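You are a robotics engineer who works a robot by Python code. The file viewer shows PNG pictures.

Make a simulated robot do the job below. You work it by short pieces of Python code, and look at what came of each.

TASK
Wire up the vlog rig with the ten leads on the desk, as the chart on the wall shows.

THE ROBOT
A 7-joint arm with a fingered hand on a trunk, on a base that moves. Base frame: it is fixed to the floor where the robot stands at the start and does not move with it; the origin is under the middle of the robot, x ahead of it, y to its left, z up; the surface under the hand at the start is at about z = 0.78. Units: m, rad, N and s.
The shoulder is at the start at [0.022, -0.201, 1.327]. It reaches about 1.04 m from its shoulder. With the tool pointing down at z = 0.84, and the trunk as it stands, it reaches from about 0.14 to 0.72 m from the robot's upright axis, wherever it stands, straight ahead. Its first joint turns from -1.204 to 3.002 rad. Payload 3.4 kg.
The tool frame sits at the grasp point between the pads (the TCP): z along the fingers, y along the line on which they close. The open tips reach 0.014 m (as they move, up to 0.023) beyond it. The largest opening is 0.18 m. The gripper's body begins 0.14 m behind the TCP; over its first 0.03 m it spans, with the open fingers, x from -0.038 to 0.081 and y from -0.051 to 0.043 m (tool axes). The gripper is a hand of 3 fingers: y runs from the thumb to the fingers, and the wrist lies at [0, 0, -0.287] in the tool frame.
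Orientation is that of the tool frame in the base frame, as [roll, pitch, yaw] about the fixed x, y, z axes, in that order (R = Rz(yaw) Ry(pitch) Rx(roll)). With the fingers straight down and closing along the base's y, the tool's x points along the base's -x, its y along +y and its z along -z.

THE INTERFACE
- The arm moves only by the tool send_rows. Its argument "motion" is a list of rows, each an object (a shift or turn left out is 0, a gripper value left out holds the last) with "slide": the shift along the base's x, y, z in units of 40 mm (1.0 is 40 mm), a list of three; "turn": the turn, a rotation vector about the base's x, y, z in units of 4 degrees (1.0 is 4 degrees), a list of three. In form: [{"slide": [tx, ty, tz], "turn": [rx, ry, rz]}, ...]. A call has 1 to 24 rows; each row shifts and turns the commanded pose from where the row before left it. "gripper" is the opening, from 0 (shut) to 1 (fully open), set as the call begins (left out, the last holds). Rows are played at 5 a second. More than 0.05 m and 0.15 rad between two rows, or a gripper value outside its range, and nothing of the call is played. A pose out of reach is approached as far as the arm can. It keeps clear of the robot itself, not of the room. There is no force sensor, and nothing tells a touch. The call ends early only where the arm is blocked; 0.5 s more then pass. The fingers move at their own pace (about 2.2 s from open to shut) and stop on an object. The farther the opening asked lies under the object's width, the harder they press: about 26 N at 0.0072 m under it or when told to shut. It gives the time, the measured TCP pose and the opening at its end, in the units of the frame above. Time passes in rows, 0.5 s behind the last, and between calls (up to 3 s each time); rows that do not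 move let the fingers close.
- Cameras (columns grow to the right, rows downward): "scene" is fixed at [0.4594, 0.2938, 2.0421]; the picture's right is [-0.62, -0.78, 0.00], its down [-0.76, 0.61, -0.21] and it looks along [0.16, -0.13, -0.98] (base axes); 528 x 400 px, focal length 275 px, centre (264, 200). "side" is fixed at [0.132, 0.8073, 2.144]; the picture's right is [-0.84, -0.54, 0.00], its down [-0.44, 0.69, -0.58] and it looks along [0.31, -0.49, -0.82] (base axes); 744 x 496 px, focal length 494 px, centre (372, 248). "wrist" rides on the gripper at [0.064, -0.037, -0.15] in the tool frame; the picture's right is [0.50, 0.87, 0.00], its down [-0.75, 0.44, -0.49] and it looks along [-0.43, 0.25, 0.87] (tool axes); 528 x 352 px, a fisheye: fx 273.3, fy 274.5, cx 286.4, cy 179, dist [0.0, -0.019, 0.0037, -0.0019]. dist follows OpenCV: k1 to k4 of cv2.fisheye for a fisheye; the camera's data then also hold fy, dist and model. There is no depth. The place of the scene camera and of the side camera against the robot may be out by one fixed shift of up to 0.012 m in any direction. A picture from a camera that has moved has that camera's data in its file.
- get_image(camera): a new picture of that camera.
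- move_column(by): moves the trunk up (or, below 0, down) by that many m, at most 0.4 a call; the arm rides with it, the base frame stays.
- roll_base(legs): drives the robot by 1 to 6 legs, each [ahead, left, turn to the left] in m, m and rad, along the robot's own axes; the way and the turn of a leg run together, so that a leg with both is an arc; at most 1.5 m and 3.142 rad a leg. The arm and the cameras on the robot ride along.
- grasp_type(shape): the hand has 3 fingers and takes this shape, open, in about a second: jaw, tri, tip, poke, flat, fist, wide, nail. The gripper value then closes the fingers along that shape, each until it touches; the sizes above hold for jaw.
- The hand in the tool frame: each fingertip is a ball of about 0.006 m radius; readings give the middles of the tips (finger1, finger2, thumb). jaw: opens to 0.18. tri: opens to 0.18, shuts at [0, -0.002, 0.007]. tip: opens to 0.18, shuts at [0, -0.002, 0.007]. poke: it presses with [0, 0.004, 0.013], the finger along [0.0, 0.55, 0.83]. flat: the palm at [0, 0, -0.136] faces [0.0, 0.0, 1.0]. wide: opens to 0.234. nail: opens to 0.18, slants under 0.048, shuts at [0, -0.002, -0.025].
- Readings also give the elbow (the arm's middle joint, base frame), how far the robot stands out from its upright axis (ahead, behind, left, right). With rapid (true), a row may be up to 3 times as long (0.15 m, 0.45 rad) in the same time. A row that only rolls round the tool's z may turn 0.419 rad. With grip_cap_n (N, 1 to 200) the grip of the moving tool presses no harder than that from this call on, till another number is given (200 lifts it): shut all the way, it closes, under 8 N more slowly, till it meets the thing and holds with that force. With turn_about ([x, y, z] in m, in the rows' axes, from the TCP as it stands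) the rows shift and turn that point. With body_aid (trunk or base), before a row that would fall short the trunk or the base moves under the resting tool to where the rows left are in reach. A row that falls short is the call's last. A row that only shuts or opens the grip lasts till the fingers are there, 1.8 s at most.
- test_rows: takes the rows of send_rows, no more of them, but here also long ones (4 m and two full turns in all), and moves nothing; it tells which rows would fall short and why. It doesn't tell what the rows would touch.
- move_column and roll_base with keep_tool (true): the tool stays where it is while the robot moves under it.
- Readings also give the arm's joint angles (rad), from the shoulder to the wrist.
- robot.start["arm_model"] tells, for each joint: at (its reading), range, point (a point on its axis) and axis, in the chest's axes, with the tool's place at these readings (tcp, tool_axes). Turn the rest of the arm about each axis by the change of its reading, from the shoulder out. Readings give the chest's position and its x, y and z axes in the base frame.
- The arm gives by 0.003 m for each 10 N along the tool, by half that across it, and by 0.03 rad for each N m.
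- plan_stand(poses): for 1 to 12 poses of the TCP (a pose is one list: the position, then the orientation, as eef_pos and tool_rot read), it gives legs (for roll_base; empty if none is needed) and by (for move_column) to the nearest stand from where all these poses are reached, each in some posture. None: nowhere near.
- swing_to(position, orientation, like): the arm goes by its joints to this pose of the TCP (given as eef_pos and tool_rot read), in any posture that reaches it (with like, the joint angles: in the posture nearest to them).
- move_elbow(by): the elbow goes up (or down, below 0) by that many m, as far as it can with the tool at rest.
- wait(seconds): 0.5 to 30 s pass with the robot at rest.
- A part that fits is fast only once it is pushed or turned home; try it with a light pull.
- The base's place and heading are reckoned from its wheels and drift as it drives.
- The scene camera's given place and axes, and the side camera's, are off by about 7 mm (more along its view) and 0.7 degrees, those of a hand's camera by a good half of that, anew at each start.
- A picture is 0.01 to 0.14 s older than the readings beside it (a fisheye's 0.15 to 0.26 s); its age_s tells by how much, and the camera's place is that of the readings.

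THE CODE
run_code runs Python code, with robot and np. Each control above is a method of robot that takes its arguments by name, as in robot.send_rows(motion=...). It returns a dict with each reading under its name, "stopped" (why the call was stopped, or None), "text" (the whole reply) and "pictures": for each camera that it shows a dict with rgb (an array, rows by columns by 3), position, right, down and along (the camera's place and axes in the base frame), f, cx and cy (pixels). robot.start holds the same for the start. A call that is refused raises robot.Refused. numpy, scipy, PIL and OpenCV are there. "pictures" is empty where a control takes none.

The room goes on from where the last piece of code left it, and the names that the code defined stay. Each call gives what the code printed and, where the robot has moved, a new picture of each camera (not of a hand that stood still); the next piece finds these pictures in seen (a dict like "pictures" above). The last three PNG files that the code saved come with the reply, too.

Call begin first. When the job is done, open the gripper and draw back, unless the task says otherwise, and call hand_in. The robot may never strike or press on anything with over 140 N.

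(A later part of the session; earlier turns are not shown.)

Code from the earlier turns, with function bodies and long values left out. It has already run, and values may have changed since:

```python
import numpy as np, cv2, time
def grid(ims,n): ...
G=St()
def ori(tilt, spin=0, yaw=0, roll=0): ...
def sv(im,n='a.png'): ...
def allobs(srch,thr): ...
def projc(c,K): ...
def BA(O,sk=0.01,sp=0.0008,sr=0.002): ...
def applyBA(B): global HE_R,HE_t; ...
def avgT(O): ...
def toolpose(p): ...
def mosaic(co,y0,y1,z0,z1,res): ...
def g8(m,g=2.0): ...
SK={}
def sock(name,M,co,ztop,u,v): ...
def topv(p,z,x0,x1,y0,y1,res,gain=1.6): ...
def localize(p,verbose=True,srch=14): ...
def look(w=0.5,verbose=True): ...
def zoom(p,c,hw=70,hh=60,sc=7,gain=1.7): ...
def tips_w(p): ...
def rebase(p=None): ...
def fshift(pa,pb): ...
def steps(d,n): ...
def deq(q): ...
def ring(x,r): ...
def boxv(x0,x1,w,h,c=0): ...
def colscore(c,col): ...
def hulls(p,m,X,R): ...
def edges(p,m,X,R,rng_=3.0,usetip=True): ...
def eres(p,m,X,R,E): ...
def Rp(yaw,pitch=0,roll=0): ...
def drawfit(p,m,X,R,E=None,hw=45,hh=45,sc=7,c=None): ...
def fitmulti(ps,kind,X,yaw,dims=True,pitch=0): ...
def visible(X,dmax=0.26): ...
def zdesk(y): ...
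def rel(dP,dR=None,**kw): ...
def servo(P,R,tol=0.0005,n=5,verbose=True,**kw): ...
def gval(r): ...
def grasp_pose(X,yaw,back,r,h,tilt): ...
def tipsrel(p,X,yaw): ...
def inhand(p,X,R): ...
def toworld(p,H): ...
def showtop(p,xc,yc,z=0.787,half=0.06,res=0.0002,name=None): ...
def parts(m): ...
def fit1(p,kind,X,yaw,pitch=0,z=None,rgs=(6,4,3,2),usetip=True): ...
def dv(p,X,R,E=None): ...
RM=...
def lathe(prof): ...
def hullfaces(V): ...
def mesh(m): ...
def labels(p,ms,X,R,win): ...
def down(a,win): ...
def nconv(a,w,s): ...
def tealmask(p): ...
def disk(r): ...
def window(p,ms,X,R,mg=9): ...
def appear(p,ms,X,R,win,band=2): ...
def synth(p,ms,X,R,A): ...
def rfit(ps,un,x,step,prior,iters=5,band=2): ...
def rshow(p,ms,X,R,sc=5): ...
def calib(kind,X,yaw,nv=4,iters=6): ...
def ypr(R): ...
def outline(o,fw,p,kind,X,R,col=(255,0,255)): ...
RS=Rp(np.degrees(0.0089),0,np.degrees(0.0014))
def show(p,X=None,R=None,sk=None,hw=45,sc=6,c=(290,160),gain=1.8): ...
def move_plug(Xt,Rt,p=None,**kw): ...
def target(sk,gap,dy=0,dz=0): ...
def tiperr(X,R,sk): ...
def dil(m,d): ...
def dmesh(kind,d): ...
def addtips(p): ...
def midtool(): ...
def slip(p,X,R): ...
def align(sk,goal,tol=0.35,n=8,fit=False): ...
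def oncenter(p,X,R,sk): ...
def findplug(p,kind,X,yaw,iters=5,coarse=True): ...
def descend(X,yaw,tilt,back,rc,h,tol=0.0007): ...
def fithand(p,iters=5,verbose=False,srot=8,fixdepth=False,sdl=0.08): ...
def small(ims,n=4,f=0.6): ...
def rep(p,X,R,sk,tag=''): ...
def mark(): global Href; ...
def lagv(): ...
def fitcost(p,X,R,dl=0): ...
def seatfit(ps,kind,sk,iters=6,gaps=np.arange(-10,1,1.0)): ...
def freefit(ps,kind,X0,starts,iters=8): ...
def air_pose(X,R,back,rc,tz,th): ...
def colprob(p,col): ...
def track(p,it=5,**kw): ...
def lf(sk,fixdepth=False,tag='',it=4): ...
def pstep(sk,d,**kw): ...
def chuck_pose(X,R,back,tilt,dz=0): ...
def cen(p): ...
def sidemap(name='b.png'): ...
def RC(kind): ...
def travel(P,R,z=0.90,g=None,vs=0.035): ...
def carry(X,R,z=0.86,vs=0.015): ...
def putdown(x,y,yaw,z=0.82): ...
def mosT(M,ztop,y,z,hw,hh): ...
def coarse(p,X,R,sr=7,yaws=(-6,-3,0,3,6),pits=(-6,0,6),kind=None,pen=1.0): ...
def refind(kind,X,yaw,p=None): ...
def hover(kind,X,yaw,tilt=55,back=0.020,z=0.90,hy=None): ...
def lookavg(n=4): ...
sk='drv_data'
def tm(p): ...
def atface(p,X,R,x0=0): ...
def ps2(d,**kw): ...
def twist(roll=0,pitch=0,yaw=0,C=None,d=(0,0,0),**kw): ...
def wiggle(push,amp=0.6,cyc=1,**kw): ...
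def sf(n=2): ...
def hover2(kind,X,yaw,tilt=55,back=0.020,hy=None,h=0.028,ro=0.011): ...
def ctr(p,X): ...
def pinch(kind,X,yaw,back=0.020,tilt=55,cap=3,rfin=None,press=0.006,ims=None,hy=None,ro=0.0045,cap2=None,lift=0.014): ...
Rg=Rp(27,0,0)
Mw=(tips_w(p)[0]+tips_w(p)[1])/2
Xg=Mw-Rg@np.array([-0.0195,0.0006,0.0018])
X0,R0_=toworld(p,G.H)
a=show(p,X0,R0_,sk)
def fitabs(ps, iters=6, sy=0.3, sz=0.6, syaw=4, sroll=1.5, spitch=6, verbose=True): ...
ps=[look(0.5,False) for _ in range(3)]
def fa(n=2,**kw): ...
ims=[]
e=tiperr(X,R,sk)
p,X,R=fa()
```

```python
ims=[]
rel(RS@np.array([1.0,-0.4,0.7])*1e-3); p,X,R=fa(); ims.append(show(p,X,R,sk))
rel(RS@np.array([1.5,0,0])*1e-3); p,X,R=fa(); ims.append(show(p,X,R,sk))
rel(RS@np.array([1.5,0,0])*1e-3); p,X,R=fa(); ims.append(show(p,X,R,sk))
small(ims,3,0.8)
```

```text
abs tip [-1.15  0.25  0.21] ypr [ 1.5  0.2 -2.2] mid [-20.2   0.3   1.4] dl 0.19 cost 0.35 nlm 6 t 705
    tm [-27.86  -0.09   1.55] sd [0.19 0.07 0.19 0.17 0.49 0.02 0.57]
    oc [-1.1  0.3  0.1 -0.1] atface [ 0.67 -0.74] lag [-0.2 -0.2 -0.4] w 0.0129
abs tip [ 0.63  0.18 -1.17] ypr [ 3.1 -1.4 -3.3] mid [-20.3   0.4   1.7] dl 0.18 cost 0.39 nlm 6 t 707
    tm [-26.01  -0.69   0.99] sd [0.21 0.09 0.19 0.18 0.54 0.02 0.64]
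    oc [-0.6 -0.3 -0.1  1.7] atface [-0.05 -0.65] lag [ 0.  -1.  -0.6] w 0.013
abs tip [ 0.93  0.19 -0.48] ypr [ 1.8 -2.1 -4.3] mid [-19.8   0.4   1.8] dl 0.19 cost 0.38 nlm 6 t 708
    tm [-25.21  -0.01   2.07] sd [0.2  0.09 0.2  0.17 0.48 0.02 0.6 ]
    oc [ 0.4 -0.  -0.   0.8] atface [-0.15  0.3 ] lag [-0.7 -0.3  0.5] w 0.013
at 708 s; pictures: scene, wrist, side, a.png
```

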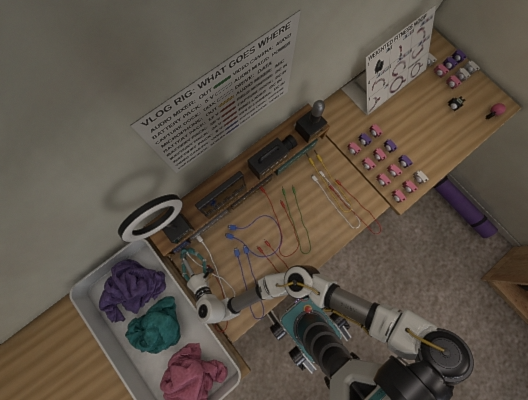

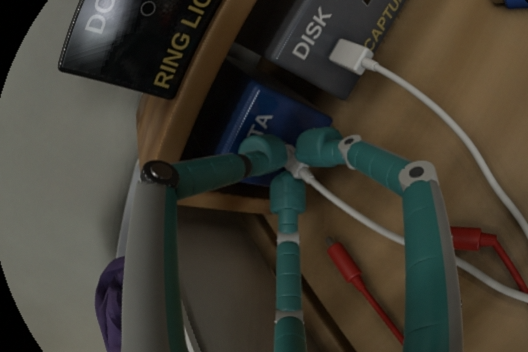

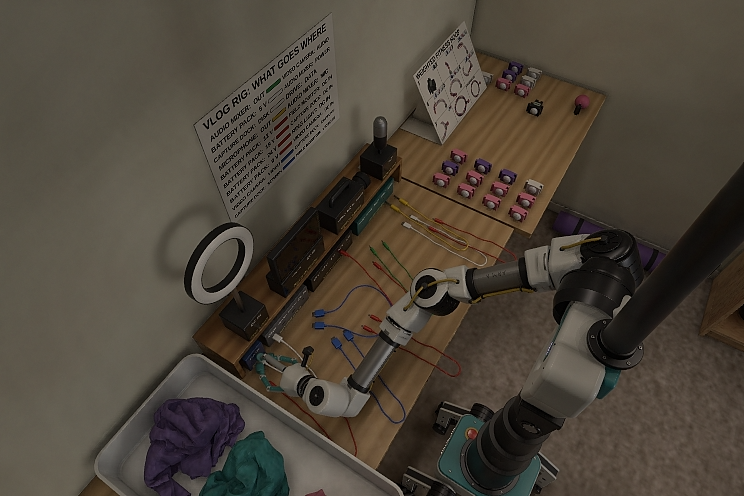

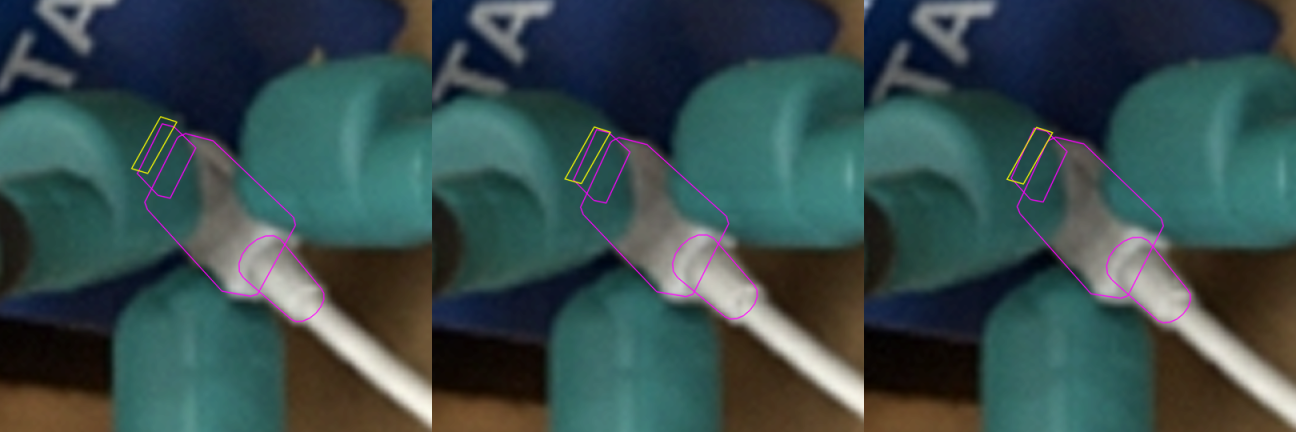

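```python
ims=[]
rel(RS@np.array([1.0,0.2,0])*1e-3,grip_cap_n=10); p,X,R=fa(1); ims.append(show(p,X,R,sk)); print((tips_w(p)-SK[sk])@RS*1e3)
rel(RS@np.array([1.5,0,0])*1e-3); p,X,R=fa(1); ims.append(show(p,X,R,sk)); print((tips_w(p)-SK[sk])@RS*1e3)
small(ims,3,0.8)
```

```text
abs tip [-2.1 -1.1  2.5] ypr [ 0.   0.9 -5. ] mid [-16.5   1.    1.1] dl 0.08 cost 0.36 nlm 6 t 710
    tm [-25.01  -0.41   4.39] sd [0.34 0.19 0.34 0.78 1.57 0.04 1.2 ]
    oc [ 0.9 -0.  -0.  -4. ] atface [-0.34  0.74] lag [-1.6 -0.5  0.5] w 0.01
[[-25.6571  -9.2218   5.1998]
 [-24.355    8.3941   3.5736]
 [-24.1822  -0.089    9.7515]]
abs tip [-3.24 -0.19  1.9 ] ypr [ 0.9 -0.5 -5. ] mid [-14.6   1.    0.8] dl 0.01 cost 0.34 nlm 6 t 711
    tm [-24.26   0.22   3.99] sd [0.37 0.19 0.33 0.9  1.47 0.04 1.12]
    oc [-1.3  0.5  0.2 -2.7] atface [ 1.02 -0.88] lag [-2.4  0.1  0.1] w 0.0106
[[-24.8959  -8.5911   4.8004]
 [-23.6215   9.0268   3.1742]
 [-23.4192   0.5425   9.3497]]
at 711 s; pictures: scene, wrist, side, a.png
```

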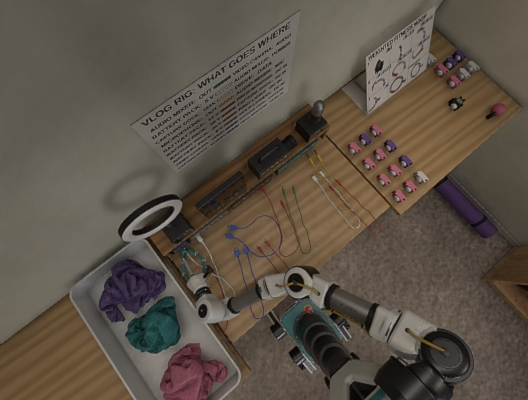

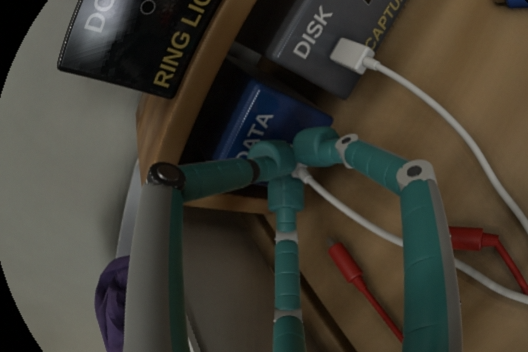

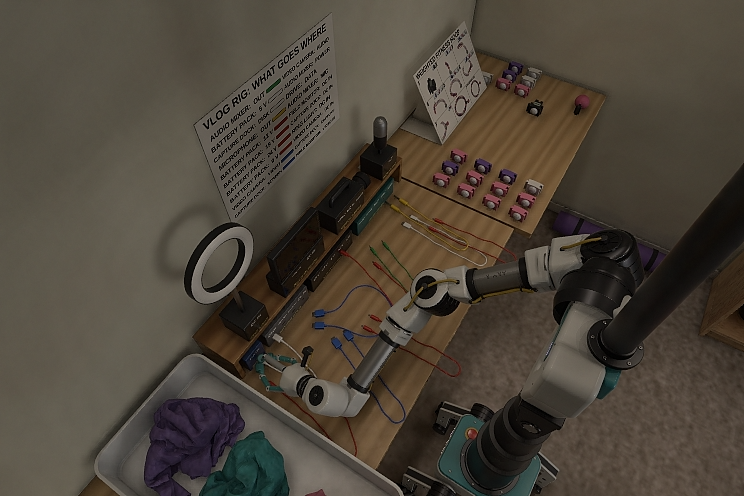

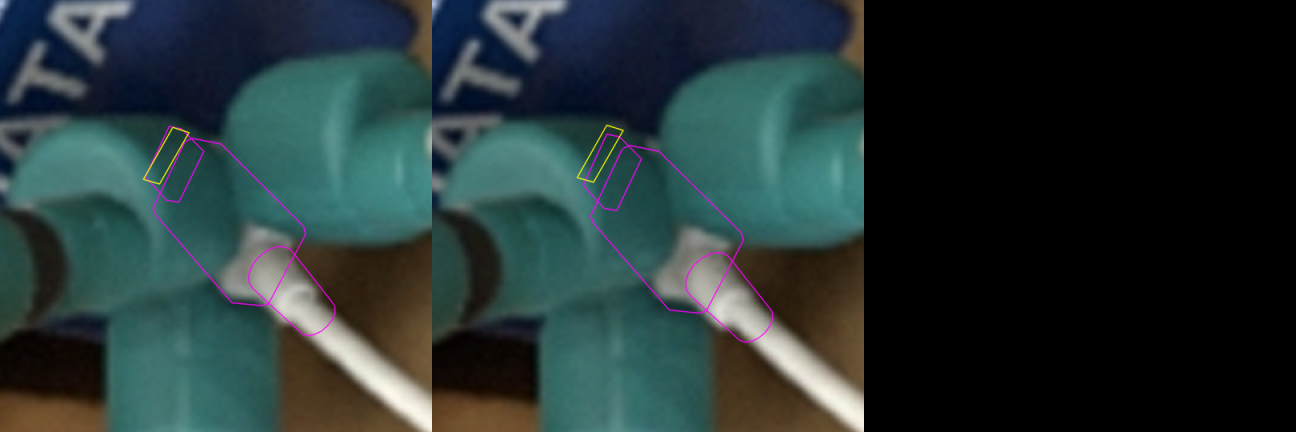

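```python
rel(RS@np.array([-4,0,0])*1e-3,vs=0.003); rel(RS@np.array([-22,0,0])*1e-3,vs=0.006); p=look(0.5,False); ims=[show(p)]
print((tips_w(p)-SK[sk])@RS*1e3)
M=(tips_w(p)[0]+tips_w(p)[1])/2
Rt=ori(55,90,8); dz=zdesk(M[1])+0.0105-M[2]; dR=Rt@p['Rt'].T
rel(M+dR@(p['Pt']-M)-p['Pt']+np.array([0,-0.004,dz]),dR,vs=0.008,vr=0.04); p=look(0.5,False); ims.append(show(p))
print(tips_w(p)*1e3, zdesk(M[1]))
small(ims,3,0.8)
```

```text
[[-48.4343  -7.295    4.0639]
 [-47.1588  10.3245   2.455 ]
 [-46.66     1.4119   8.7896]]
[[662.811  499.0672 793.8607]
 [659.2189 518.2528 792.7525]
 [661.9699 508.2441 798.3066]] 0.7819198660392258
at 718 s; pictures: scene, wrist, side, a.png
```

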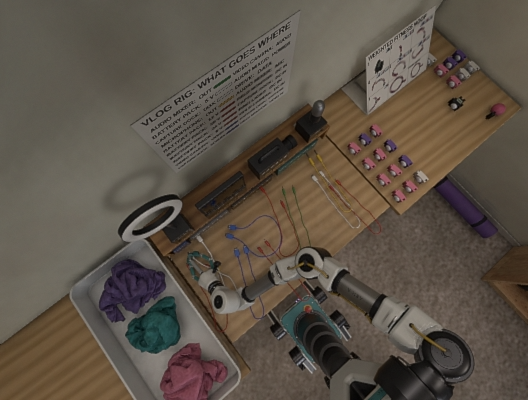

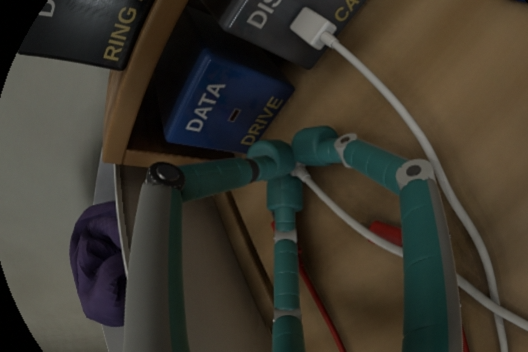

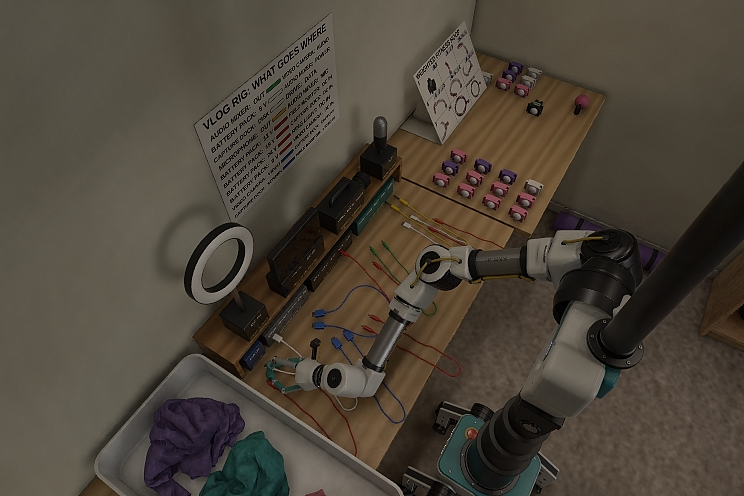

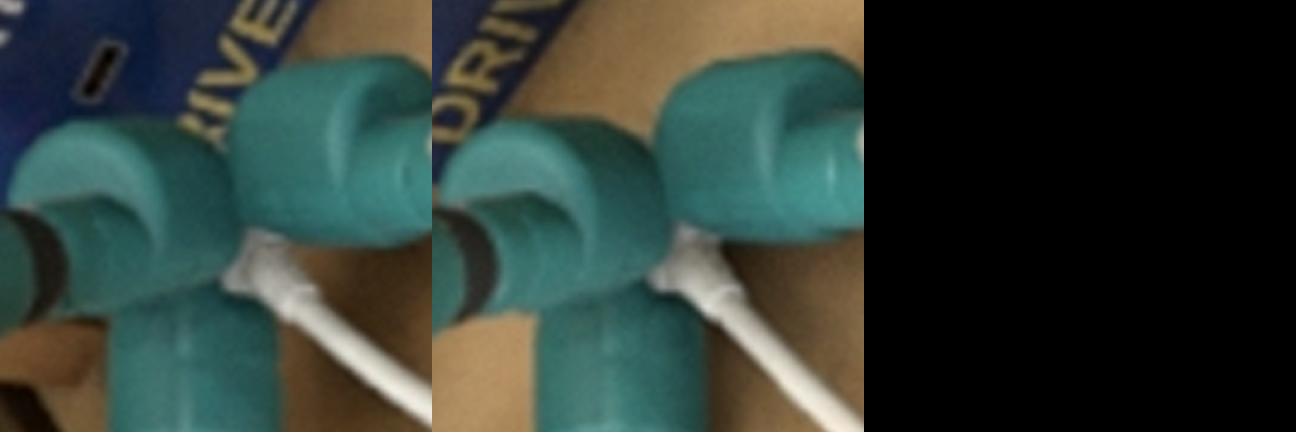

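```python
def tt(p): return np.round((tips_w(p)-p['Pt'])@p['Rt']*1e3,1).tolist()
ims=[]; print(tt(G.p))
rel([0,0,0],grip_cap_n=200,hold=2); p=look(0.5,False); print(tt(p),G.r['width']); ims.append(show(p))
p=look(2,False); print(tt(p),G.r['width']); ims.append(show(p))
small(ims,3,0.8)
```

```text
[[9.6, 0.8, 6.3], [-9.9, 2.2, 6.2], [0.4, -3.1, 4.1]]
[[9.9, 2.0, 5.8], [-9.9, 3.0, 5.9], [0.4, -3.1, 4.1]] 0.0102
[[9.9, 2.0, 5.8], [-9.9, 3.0, 5.9], [-0.1, -1.8, 2.7]] 0.0098
at 721 s; pictures: scene, wrist, side, a.png
```

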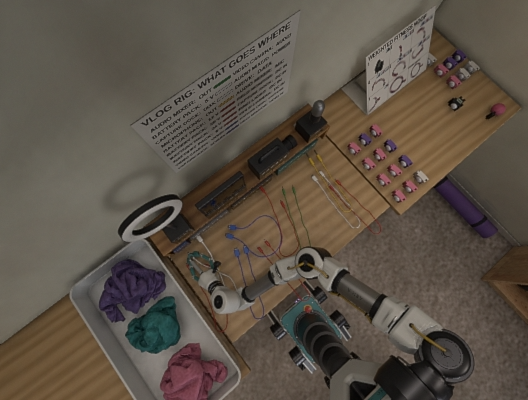

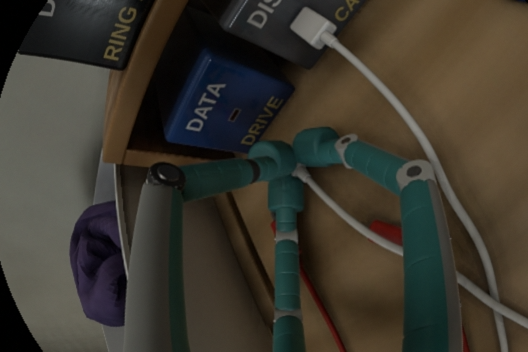

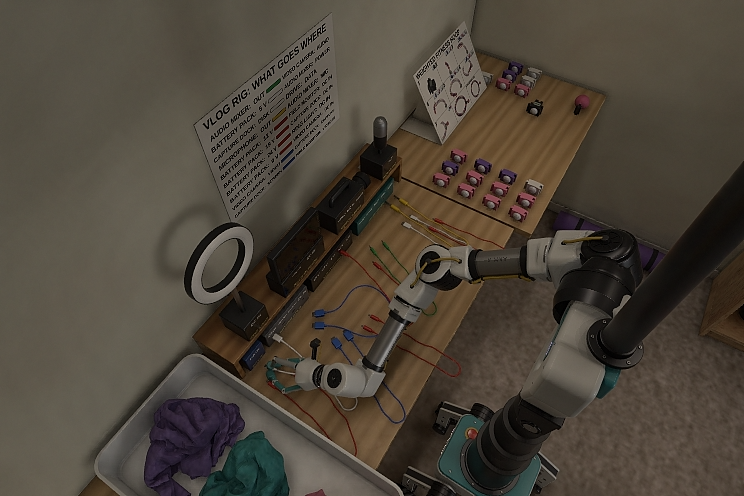

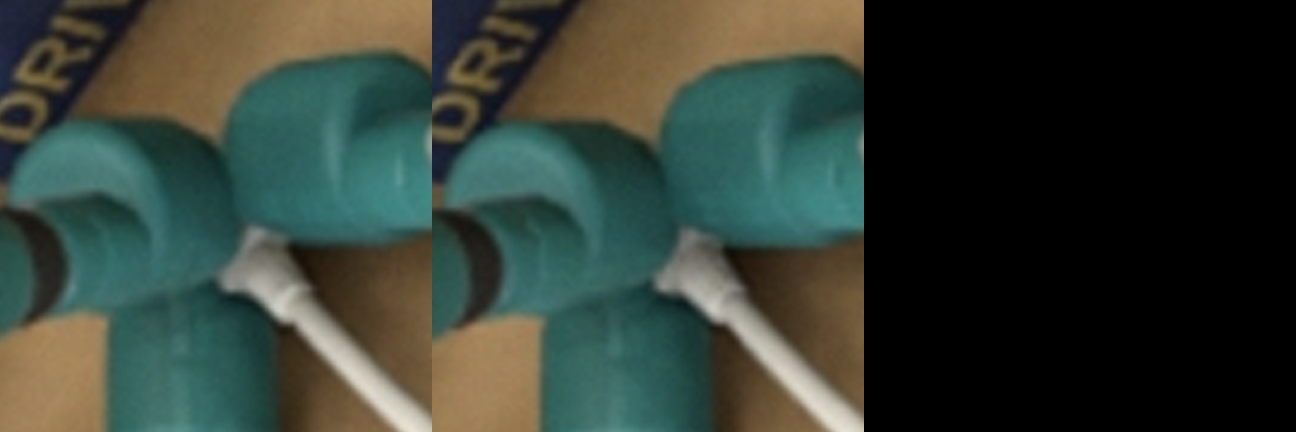

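```python
rel([0,0,-0.002],vs=0.004)
rel([0,0,0],gripper=gval(RC('usbc')+0.0045),grip_cap_n=200,hold=1)
rel([-0.003,0,0.018],vs=0.01); p=look(0.5,False)
X,yaw=hover2('usbc',[0.680,0.511],10,back=0.021,ro=0.009); p=G.p
sv(grid([show(p,X,Rp(yaw),c=ctr(p,X)),show(p,c=ctr(p,X))],2))
```

```text
found [681.9 516.8 785.2] 30.2 cost 0.22 nlm 8
at 726 s; pictures: scene, wrist, side, a.png
```

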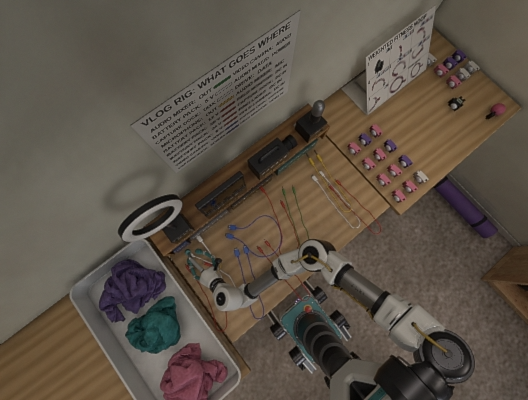

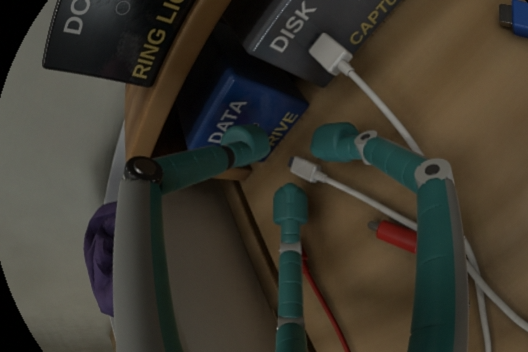

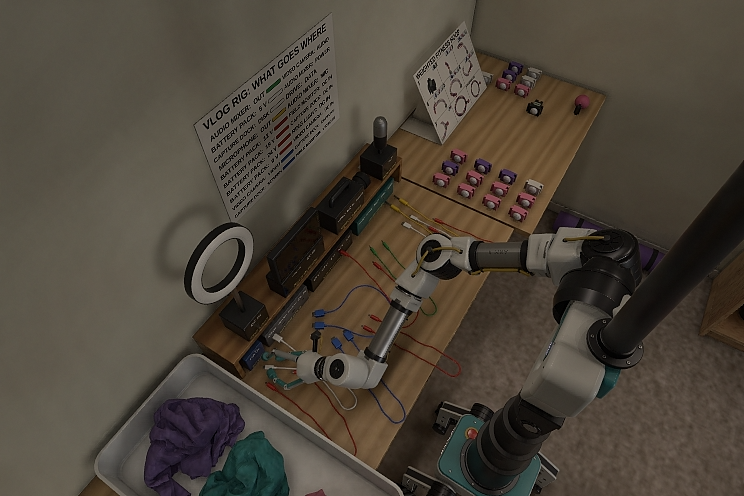

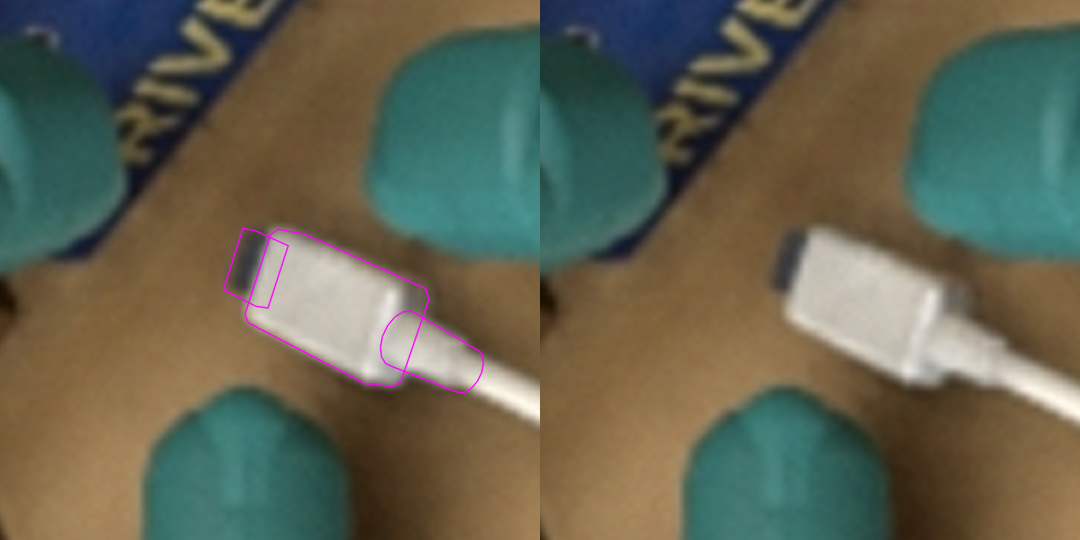

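```python
ims=[]
Xh,Rh=pinch('usbc',X,yaw,back=0.0195,rfin=0.0112,cap=3,ims=ims,press=0.0075,lift=0.006,hy=28)
print(tt(G.p),G.r['width'])
small(ims,3,0.8)
```

```text
down [[-23.1, -15.0, 4.7], [-21.3, 15.3, 4.2], [-7.0, 0.1, 25.9]]
shut 0.0125 [[-15.8, -12.5, 2.3], [-14.4, 11.9, 2.1], [-4.6, 0.1, 15.9]] [-4.27 -0.29 -0.  ] -2.4 lag [0.7 0.4 2.5]
lifted h=4.8 tip [-22.11 434.43 -30.2 ] ypr [28.5 -3.   0.2] mid [-20.2   0.8   0.6] dl 0.11 cost 0.26 nlm 6 t 741
[[11.1, 7.9, 6.2], [-10.6, 8.4, 8.3], [0.0, -12.1, 7.7]] 0.0119
at 741 s; pictures: scene, wrist, side, a.png
```

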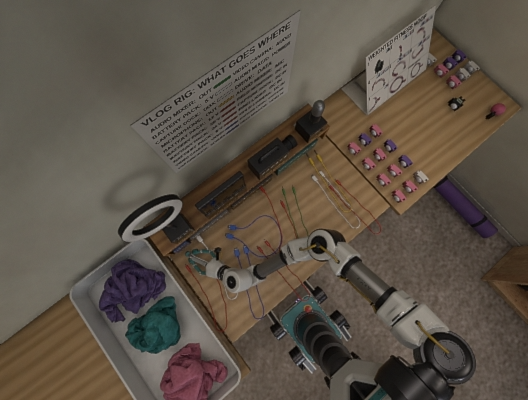

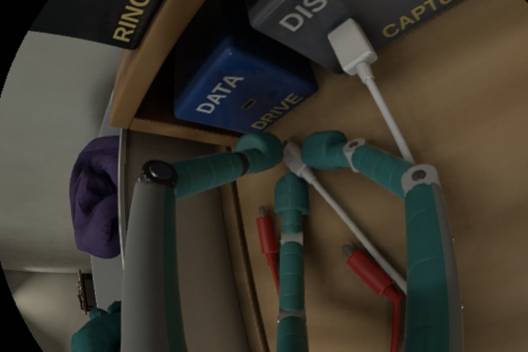

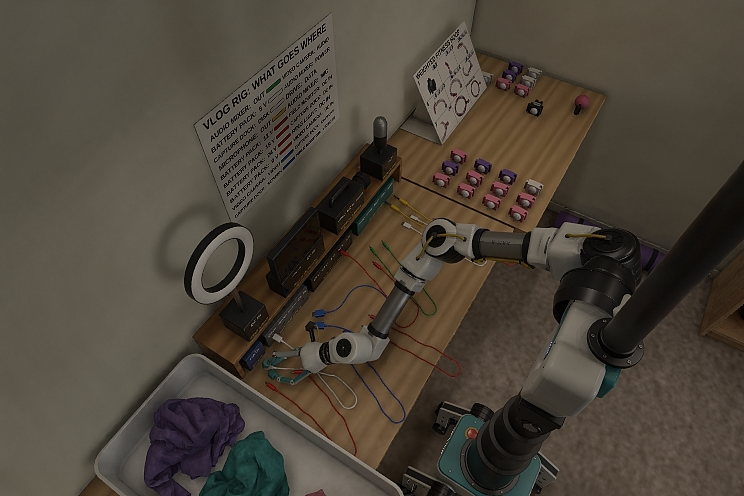

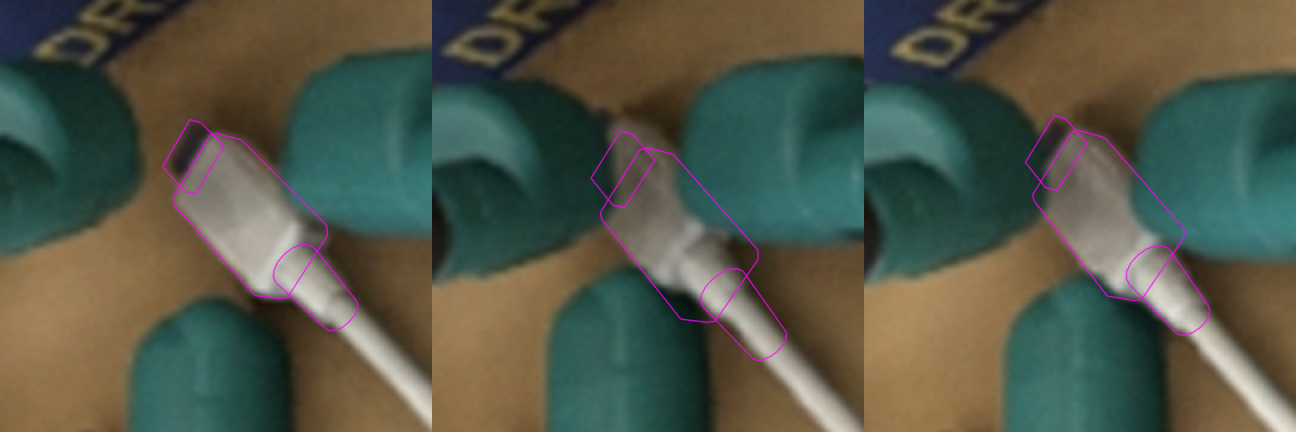

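```python
ims=[]
rel([0,0,0],grip_cap_n=200,hold=2); p,X,R=lf(sk); print(tt(p),G.r['width']); ims.append(show(p,X,R))
p=look(3,False); X,R=track(p,4); rep(p,X,R,sk); print(tt(p),G.r['width']); ims.append(show(p,X,R))
small(ims,3,0.8)
```

```text
tip [-26.53   5.72 -32.09] ypr [ 33.1 -10.6  -2.8] mid [-16.4   0.1   0.3] dl -0.13 cost 0.37 nlm 6 t 742
[[11.0, 5.5, 6.8], [-10.7, 6.4, 8.0], [-0.0, -12.1, 7.7]] 0.011
 tip [-25.27   5.25 -30.78] ypr [ 31.9  -8.3 -12.3] mid [-16.7   0.9   0.1] dl -0.10 cost 0.34 nlm 6 t 745
[[10.1, 5.0, 7.6], [-10.7, 6.4, 8.0], [0.0, -12.1, 7.7]] 0.0111
at 745 s; pictures: scene, wrist, side, a.png
```

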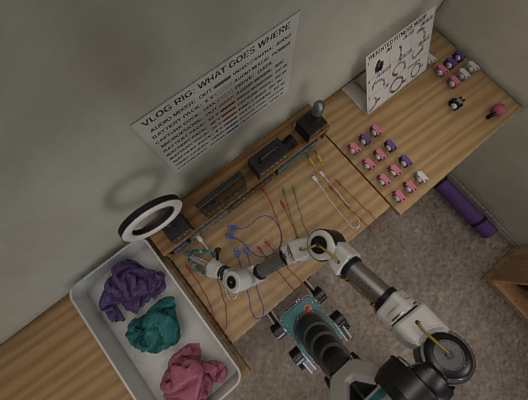

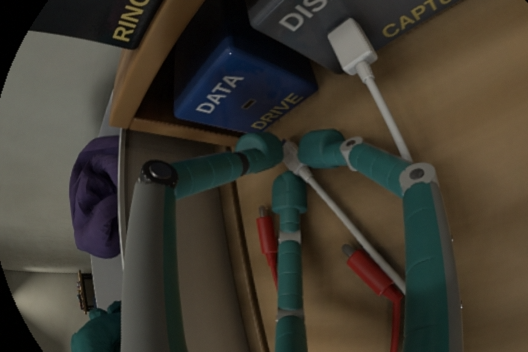

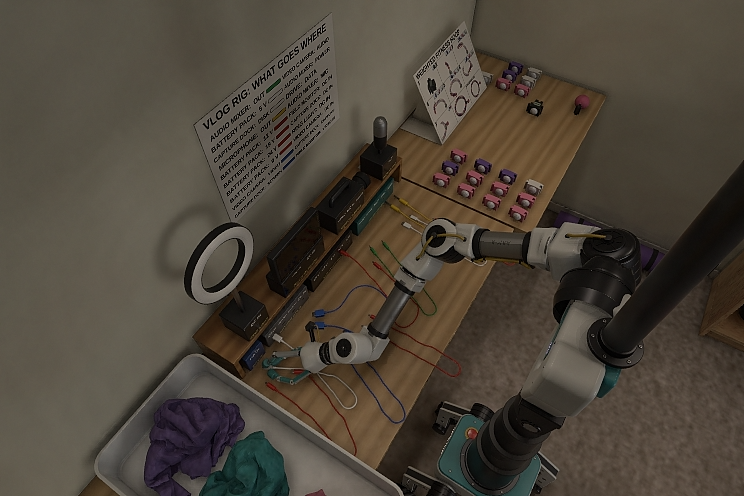

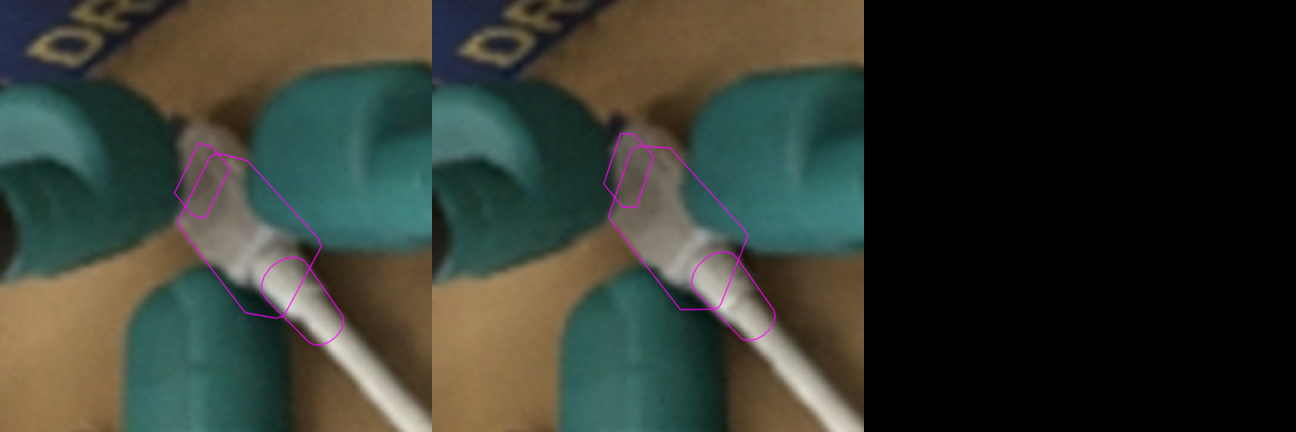

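```python
p=G.p
Rg=Rp(28.5,-4,0); Mw=(tips_w(p)[0]+tips_w(p)[1])/2; Xg=Mw-Rg@np.array([-0.0202,0.0007,0.0008]); G.H=inhand(p,Xg,Rg); G.tz=1.0; G.ty=0.6
ims=[show(p,Xg,Rg)]
rel([-0.002,0,0.016],vs=0.008); p=look(0.5,False)
move_plug(*target(sk,0.006),vs=0.008,vr=0.04); mark(); p=look(0.5,False)
X0,R0_=toworld(p,G.H); ims.append(show(p,X0,R0_,sk))
p,X,R=fa(3); ims+=[show(p,X,R,sk),show(p)]; print(tt(p))
small(ims,4,0.7)
```

```text
abs tip [-5.41  0.79  0.4 ] ypr [ 1.9 -1.   0.5] mid [-20.8   0.8  -0. ] dl 0.24 cost 0.34 nlm 5 t 752
    tm [-32.33   0.66   1.21] sd [0.17 0.09 0.17 0.13 0.25 0.02 0.48]
    oc [-5.4  0.8  0.4  0. ] atface [ 3.3  -4.38] lag [13.9  6.7 12.1] w 0.0109
[[10.2, 5.9, 8.5], [-9.9, 6.2, 6.8], [0.0, -12.1, 7.7]]
at 752 s; pictures: scene, wrist, side, a.png
```

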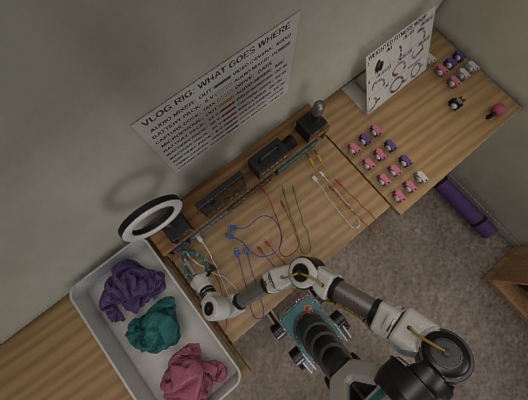

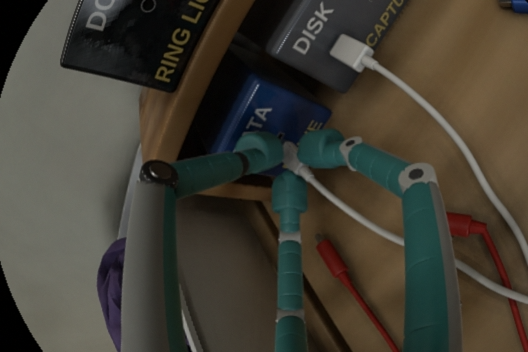

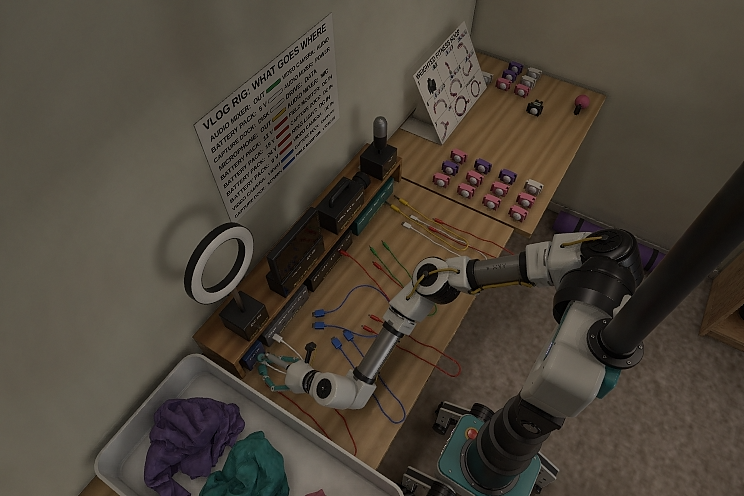

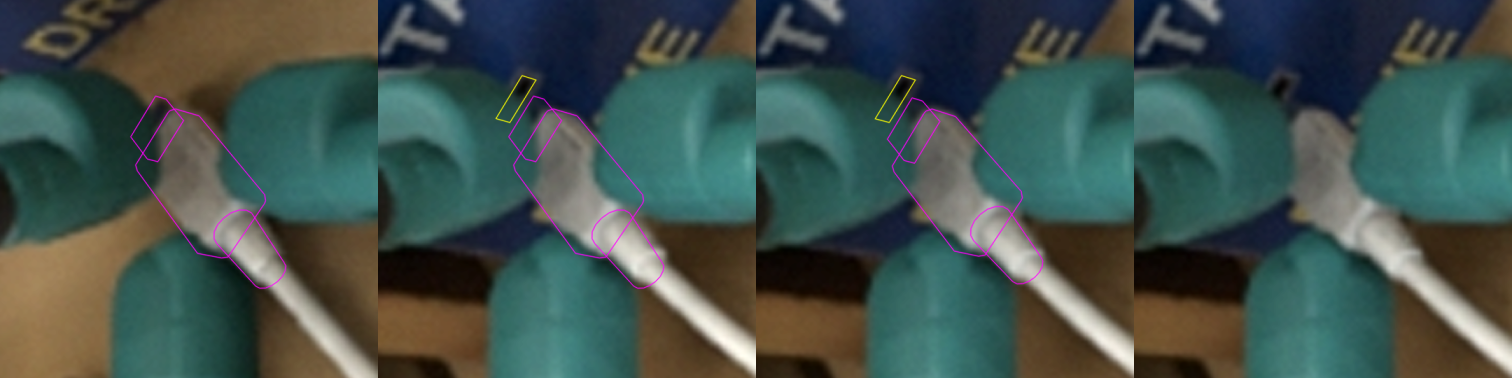

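```python
ims=[]
move_plug(*target(sk,0.0025),vs=0.005); p,X,R=fa(2)
for k in range(3):
    e=tiperr(X,R,sk)
    if np.abs(e[1:]).max()<0.4: break
    rel(RS@np.array([0,-e[1]*0.7,-e[2]*0.7])*1e-3); p,X,R=fa(2)
ims.append(show(p,X,R,sk)); mark()
rel(RS@np.array([-tiperr(X,R,sk)[0]+0.5,0,0])*1e-3,vs=0.0015); p,X,R=fa(2); ims.append(show(p,X,R,sk))
small(ims,4,0.7)
```

```text
abs tip [-0.41  1.23 -1.37] ypr [ 0.5 -0.4 -2. ] mid [-22.3   0.4   1.5] dl 0.17 cost 0.30 nlm 5 t 754
    tm [-29.38   2.05   0.6 ] sd [0.19 0.09 0.17 0.17 0.35 0.02 0.62]
    oc [-2.3  0.5  0.2  2.6] atface [ 1.4  -1.72] lag [14.6  7.2 12.3] w 0.0107
abs tip [-1.79 -1.27 -0.09] ypr [ 0.4 -2.   2.8] mid [-21.    1.    0.6] dl 0.15 cost 0.25 nlm 6 t 756
    tm [-29.42  -1.04   2.61] sd [0.2  0.1  0.19 0.16 0.35 0.02 0.6 ]
    oc [-1.3 -1.1 -0.5 -0.7] atface [-0.53 -1.62] lag [14.3  6.2 12.2] w 0.0115
abs tip [-2.   -0.4  -0.06] ypr [ 1.  -1.5  2. ] mid [-21.5   1.2   1.1] dl 0.18 cost 0.30 nlm 5 t 757
    tm [-30.6    0.43   2.3 ] sd [0.2  0.09 0.19 0.17 0.32 0.02 0.62]
    oc [-1.9 -0.3 -0.2 -0.2] atface [ 0.43 -1.76] lag [13.7  6.  12. ] w 0.0116
abs tip [-0.45  0.29 -1.05] ypr [ 1.3 -2.8  3.1] mid [-21.7   1.    1.3] dl 0.16 cost 0.29 nlm 5 t 759
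    tm [-29.16   0.68   2.25] sd [0.21 0.1  0.2  0.17 0.34 0.02 0.64]
    oc [-1.6 -0.2 -0.1  1.6] atface [ 0.48 -1.44] lag [-1.1  0.3 -0. ] w 0.0114
at 759 s; pictures: scene, wrist, side, a.png
```

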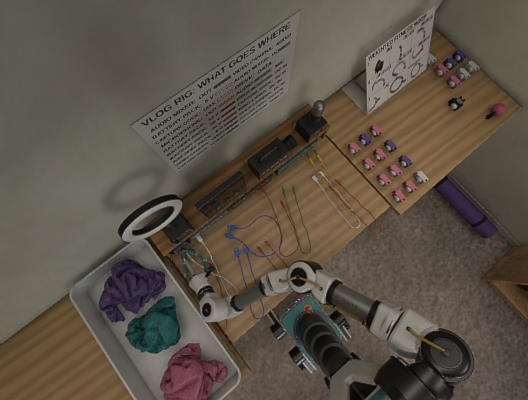

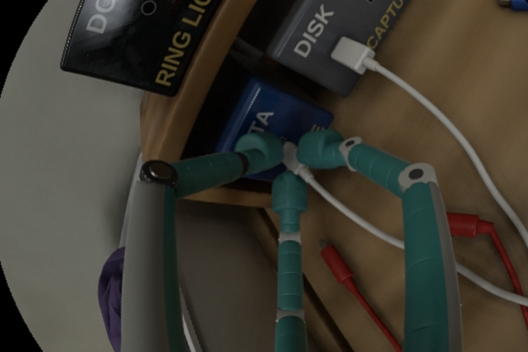

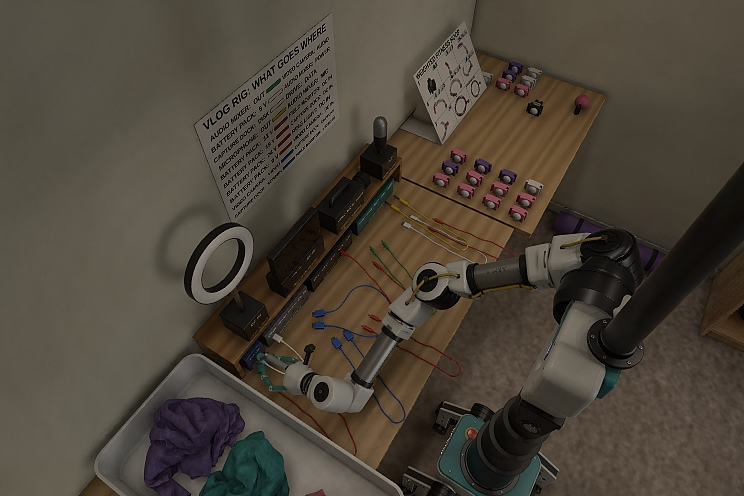

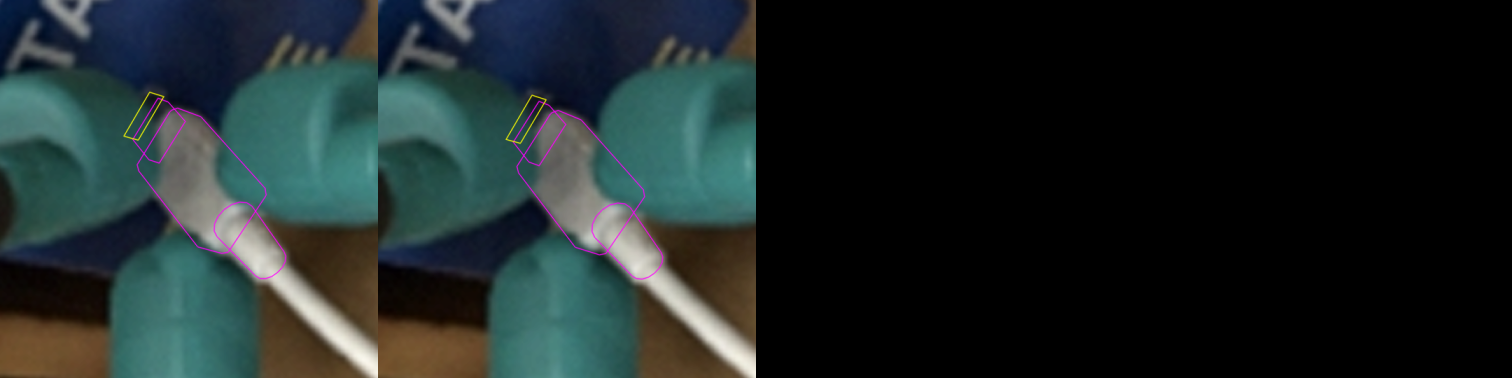

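```python
def turn(roll=0,pitch=0,yaw=0,C=None,d=(0,0,0),**kw):
    p=G.p; T=tips_w(p); C=(T[0]+T[1])/2 if C is None else C; dR=RS@Rp(yaw,pitch,roll)@RS.T
    return rel(C+dR@(p['Pt']-C)-p['Pt']+RS@np.array(d)*1e-3,dR,**kw)
ims=[]
rel(RS@np.array([-2.5,0,0])*1e-3); look(0.5,False)
turn(roll=-1.5,pitch=2.8,yaw=-1.0,d=(0,0,-0.2)); p,X,R=fa(2); ims.append(show(p,X,R,sk)); mark()
rel(RS@np.array([2,0,0])*1e-3,vs=0.0015); p,X,R=fa(2); ims.append(show(p,X,R,sk))
rel(RS@np.array([1.2,0,0])*1e-3,vs=0.0015); p,X,R=fa(2); ims.append(show(p,X,R,sk))
small(ims,4,0.7)
```

```text
abs tip [-1.6  -0.94  1.18] ypr [-1.3  2.7 -1.3] mid [-22.1   0.7   1.9] dl 0.17 cost 0.23 nlm 6 t 762
    tm [-30.67   0.68   1.64] sd [0.22 0.09 0.18 0.14 0.31 0.02 0.57]
    oc [ 0.1 -0.3 -0.2 -2.3] atface [-0.38 -0.05] lag [-0.1  0.3  0.1] w 0.0115
abs tip [-0.18 -1.15  0.8 ] ypr [-0.9  1.6  3.2] mid [-21.4   1.2   1.3] dl 0.14 cost 0.25 nlm 6 t 764
    tm [-28.04  -0.21   1.1 ] sd [0.2  0.08 0.16 0.16 0.37 0.02 0.59]
    oc [ 1.2 -0.7 -0.3 -1.9] atface [-1.09  0.66] lag [ 0.2 -0.  -0.4] w 0.0112
abs tip [ 0.57 -0.4  -1.45] ypr [ 0.1 -1.1 -4.5] mid [-21.9   0.6   2.2] dl 0.20 cost 0.23 nlm 6 t 766
    tm [-27.45   1.19   0.49] sd [0.23 0.1  0.19 0.16 0.36 0.02 0.62]
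    oc [-0.8 -0.9 -0.4  1.8] atface [-0.61 -1.  ] lag [-0.7 -0.3 -0.4] w 0.0109
at 766 s; pictures: scene, wrist, side, a.png
```

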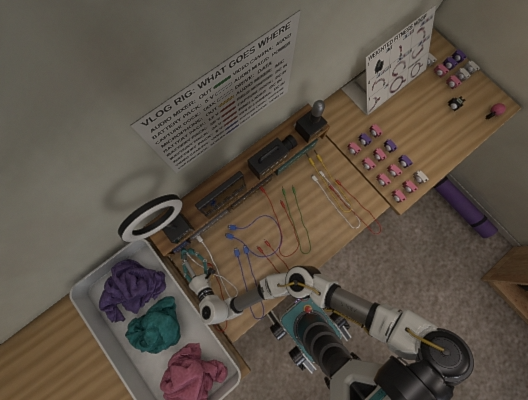

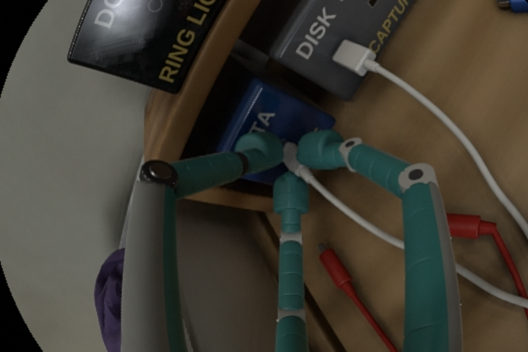

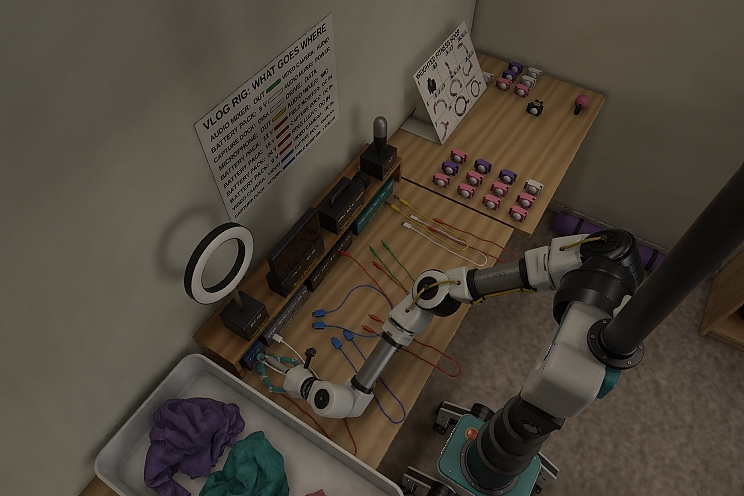

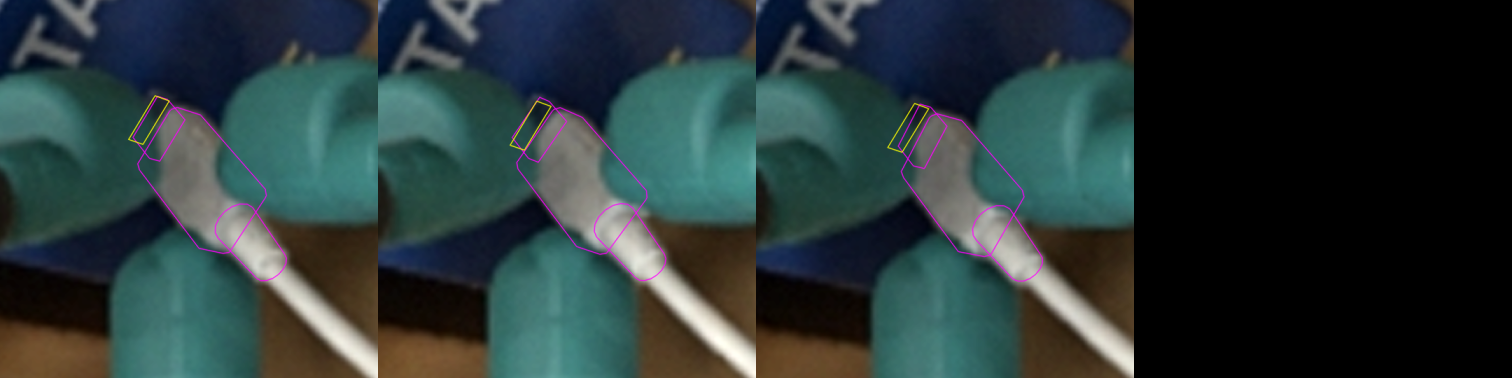

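```python
print(np.round(np.array(G.ft[0])*1e3,1)); print(np.round(np.array(G.ft[1])*1e3,1))
def fitabs(ps,iters=6,sy=0.25,sz=0.5,syaw=4,sroll=2,spitch=6,verbose=True,nav=10):
    p=ps[-1]; addtips(p); X0,R0_=toworld(p,G.H); rnd=RM[G.kind]['rnd']
    T=[p['Pt']+p['Rt']@np.mean(G.ft[i][-nav:],0) for i in(0,1)]; mid=(T[0]+T[1])/2; u=T[1]-T[0]; u/=np.linalg.norm(u)
    piv=np.array([-0.015,0,0]); C0=X0+R0_@piv; a0=ypr(R0_)
    def un(x):
        R=Rp(a0[0]+x[3],a0[1]+x[4],0 if rnd else a0[2]+x[6]); return dmesh(G.kind,x[5]),C0+x[:3]*1e-3-R@piv,R
    def prior(x):
        _,X,R=un(x); q=R.T@(mid-X)*1e3; v=R.T@u
        return np.r_[(q[1]-G.ty)/sy,(q[2]-G.tz)/sz,x[:3]/4,np.degrees(v[0])/syaw,(a0[1]+x[4])/spitch,(x[5]-0.12)/0.08,[] if rnd else [np.degrees(v[2])/sroll]]
    n=6 if rnd else 7; x0=np.zeros(n); x0[5]=0.1
    x,sd,c,As=rfit(ps,un,x0,np.array([.25,.25,.25,1,1,0.2,1.5])[:n],lambda x:prior(x)*np.sqrt(len(ps))*2,iters)
    _,X,R=un(x); G.H=inhand(p,X,R); G.cost=c; G.dl=x[5]; G.sd=sd
    if verbose: print('tip',np.round(tiperr(X,R,sk),2),'ypr',np.round(ypr(RS.T@R),1),'mid',np.round(R.T@(mid-X)*1e3,1),'tm',np.round(RS.T@(mid-SK[sk])*1e3,1),'dl %.2f cost %.2f nlm %d t %.0f'%(G.dl,G.cost,p['nlm'],p['r']['t']))
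    return X,R
G.tz=1.3
p,X,R=fa(2); small([show(p,X,R,sk),show(p)],4,0.7)
```

```text
[[11.1  7.9  6.2]
 [11.   5.5  6.8]
 [10.1  5.   7.6]
 [10.2  5.9  8.5]
 [ 9.2  5.9  6.7]
 [10.8  5.9  7.2]
 [ 9.6  6.   6.7]
 [11.   7.3  8. ]
 [ 9.   4.6  7. ]]
[[-10.6   8.4   8.3]
 [-10.7   6.4   8. ]
 [ -9.9   6.2   6.8]
 [-10.4   6.7   7.5]
 [ -9.6   4.5   6.3]
 [ -9.9   5.3   5.9]
 [ -9.9   6.2   6.5]
 [ -9.6   4.8   6.3]
 [-11.    8.2   8. ]]
tip [ 0.85 -0.74 -0.51] ypr [ 0.1  0.1 -3.6] mid [-22.1   0.7   1.6] tm [-27.8   0.1   1. ] dl 0.13 cost 0.28 nlm 6 t 767
    oc [ 0.7 -0.8 -0.4  0.2] atface [-1.05  0.15] lag [-0.7 -0.4 -0.4] w 0.0113
at 767 s; pictures: scene, wrist, side, a.png
```

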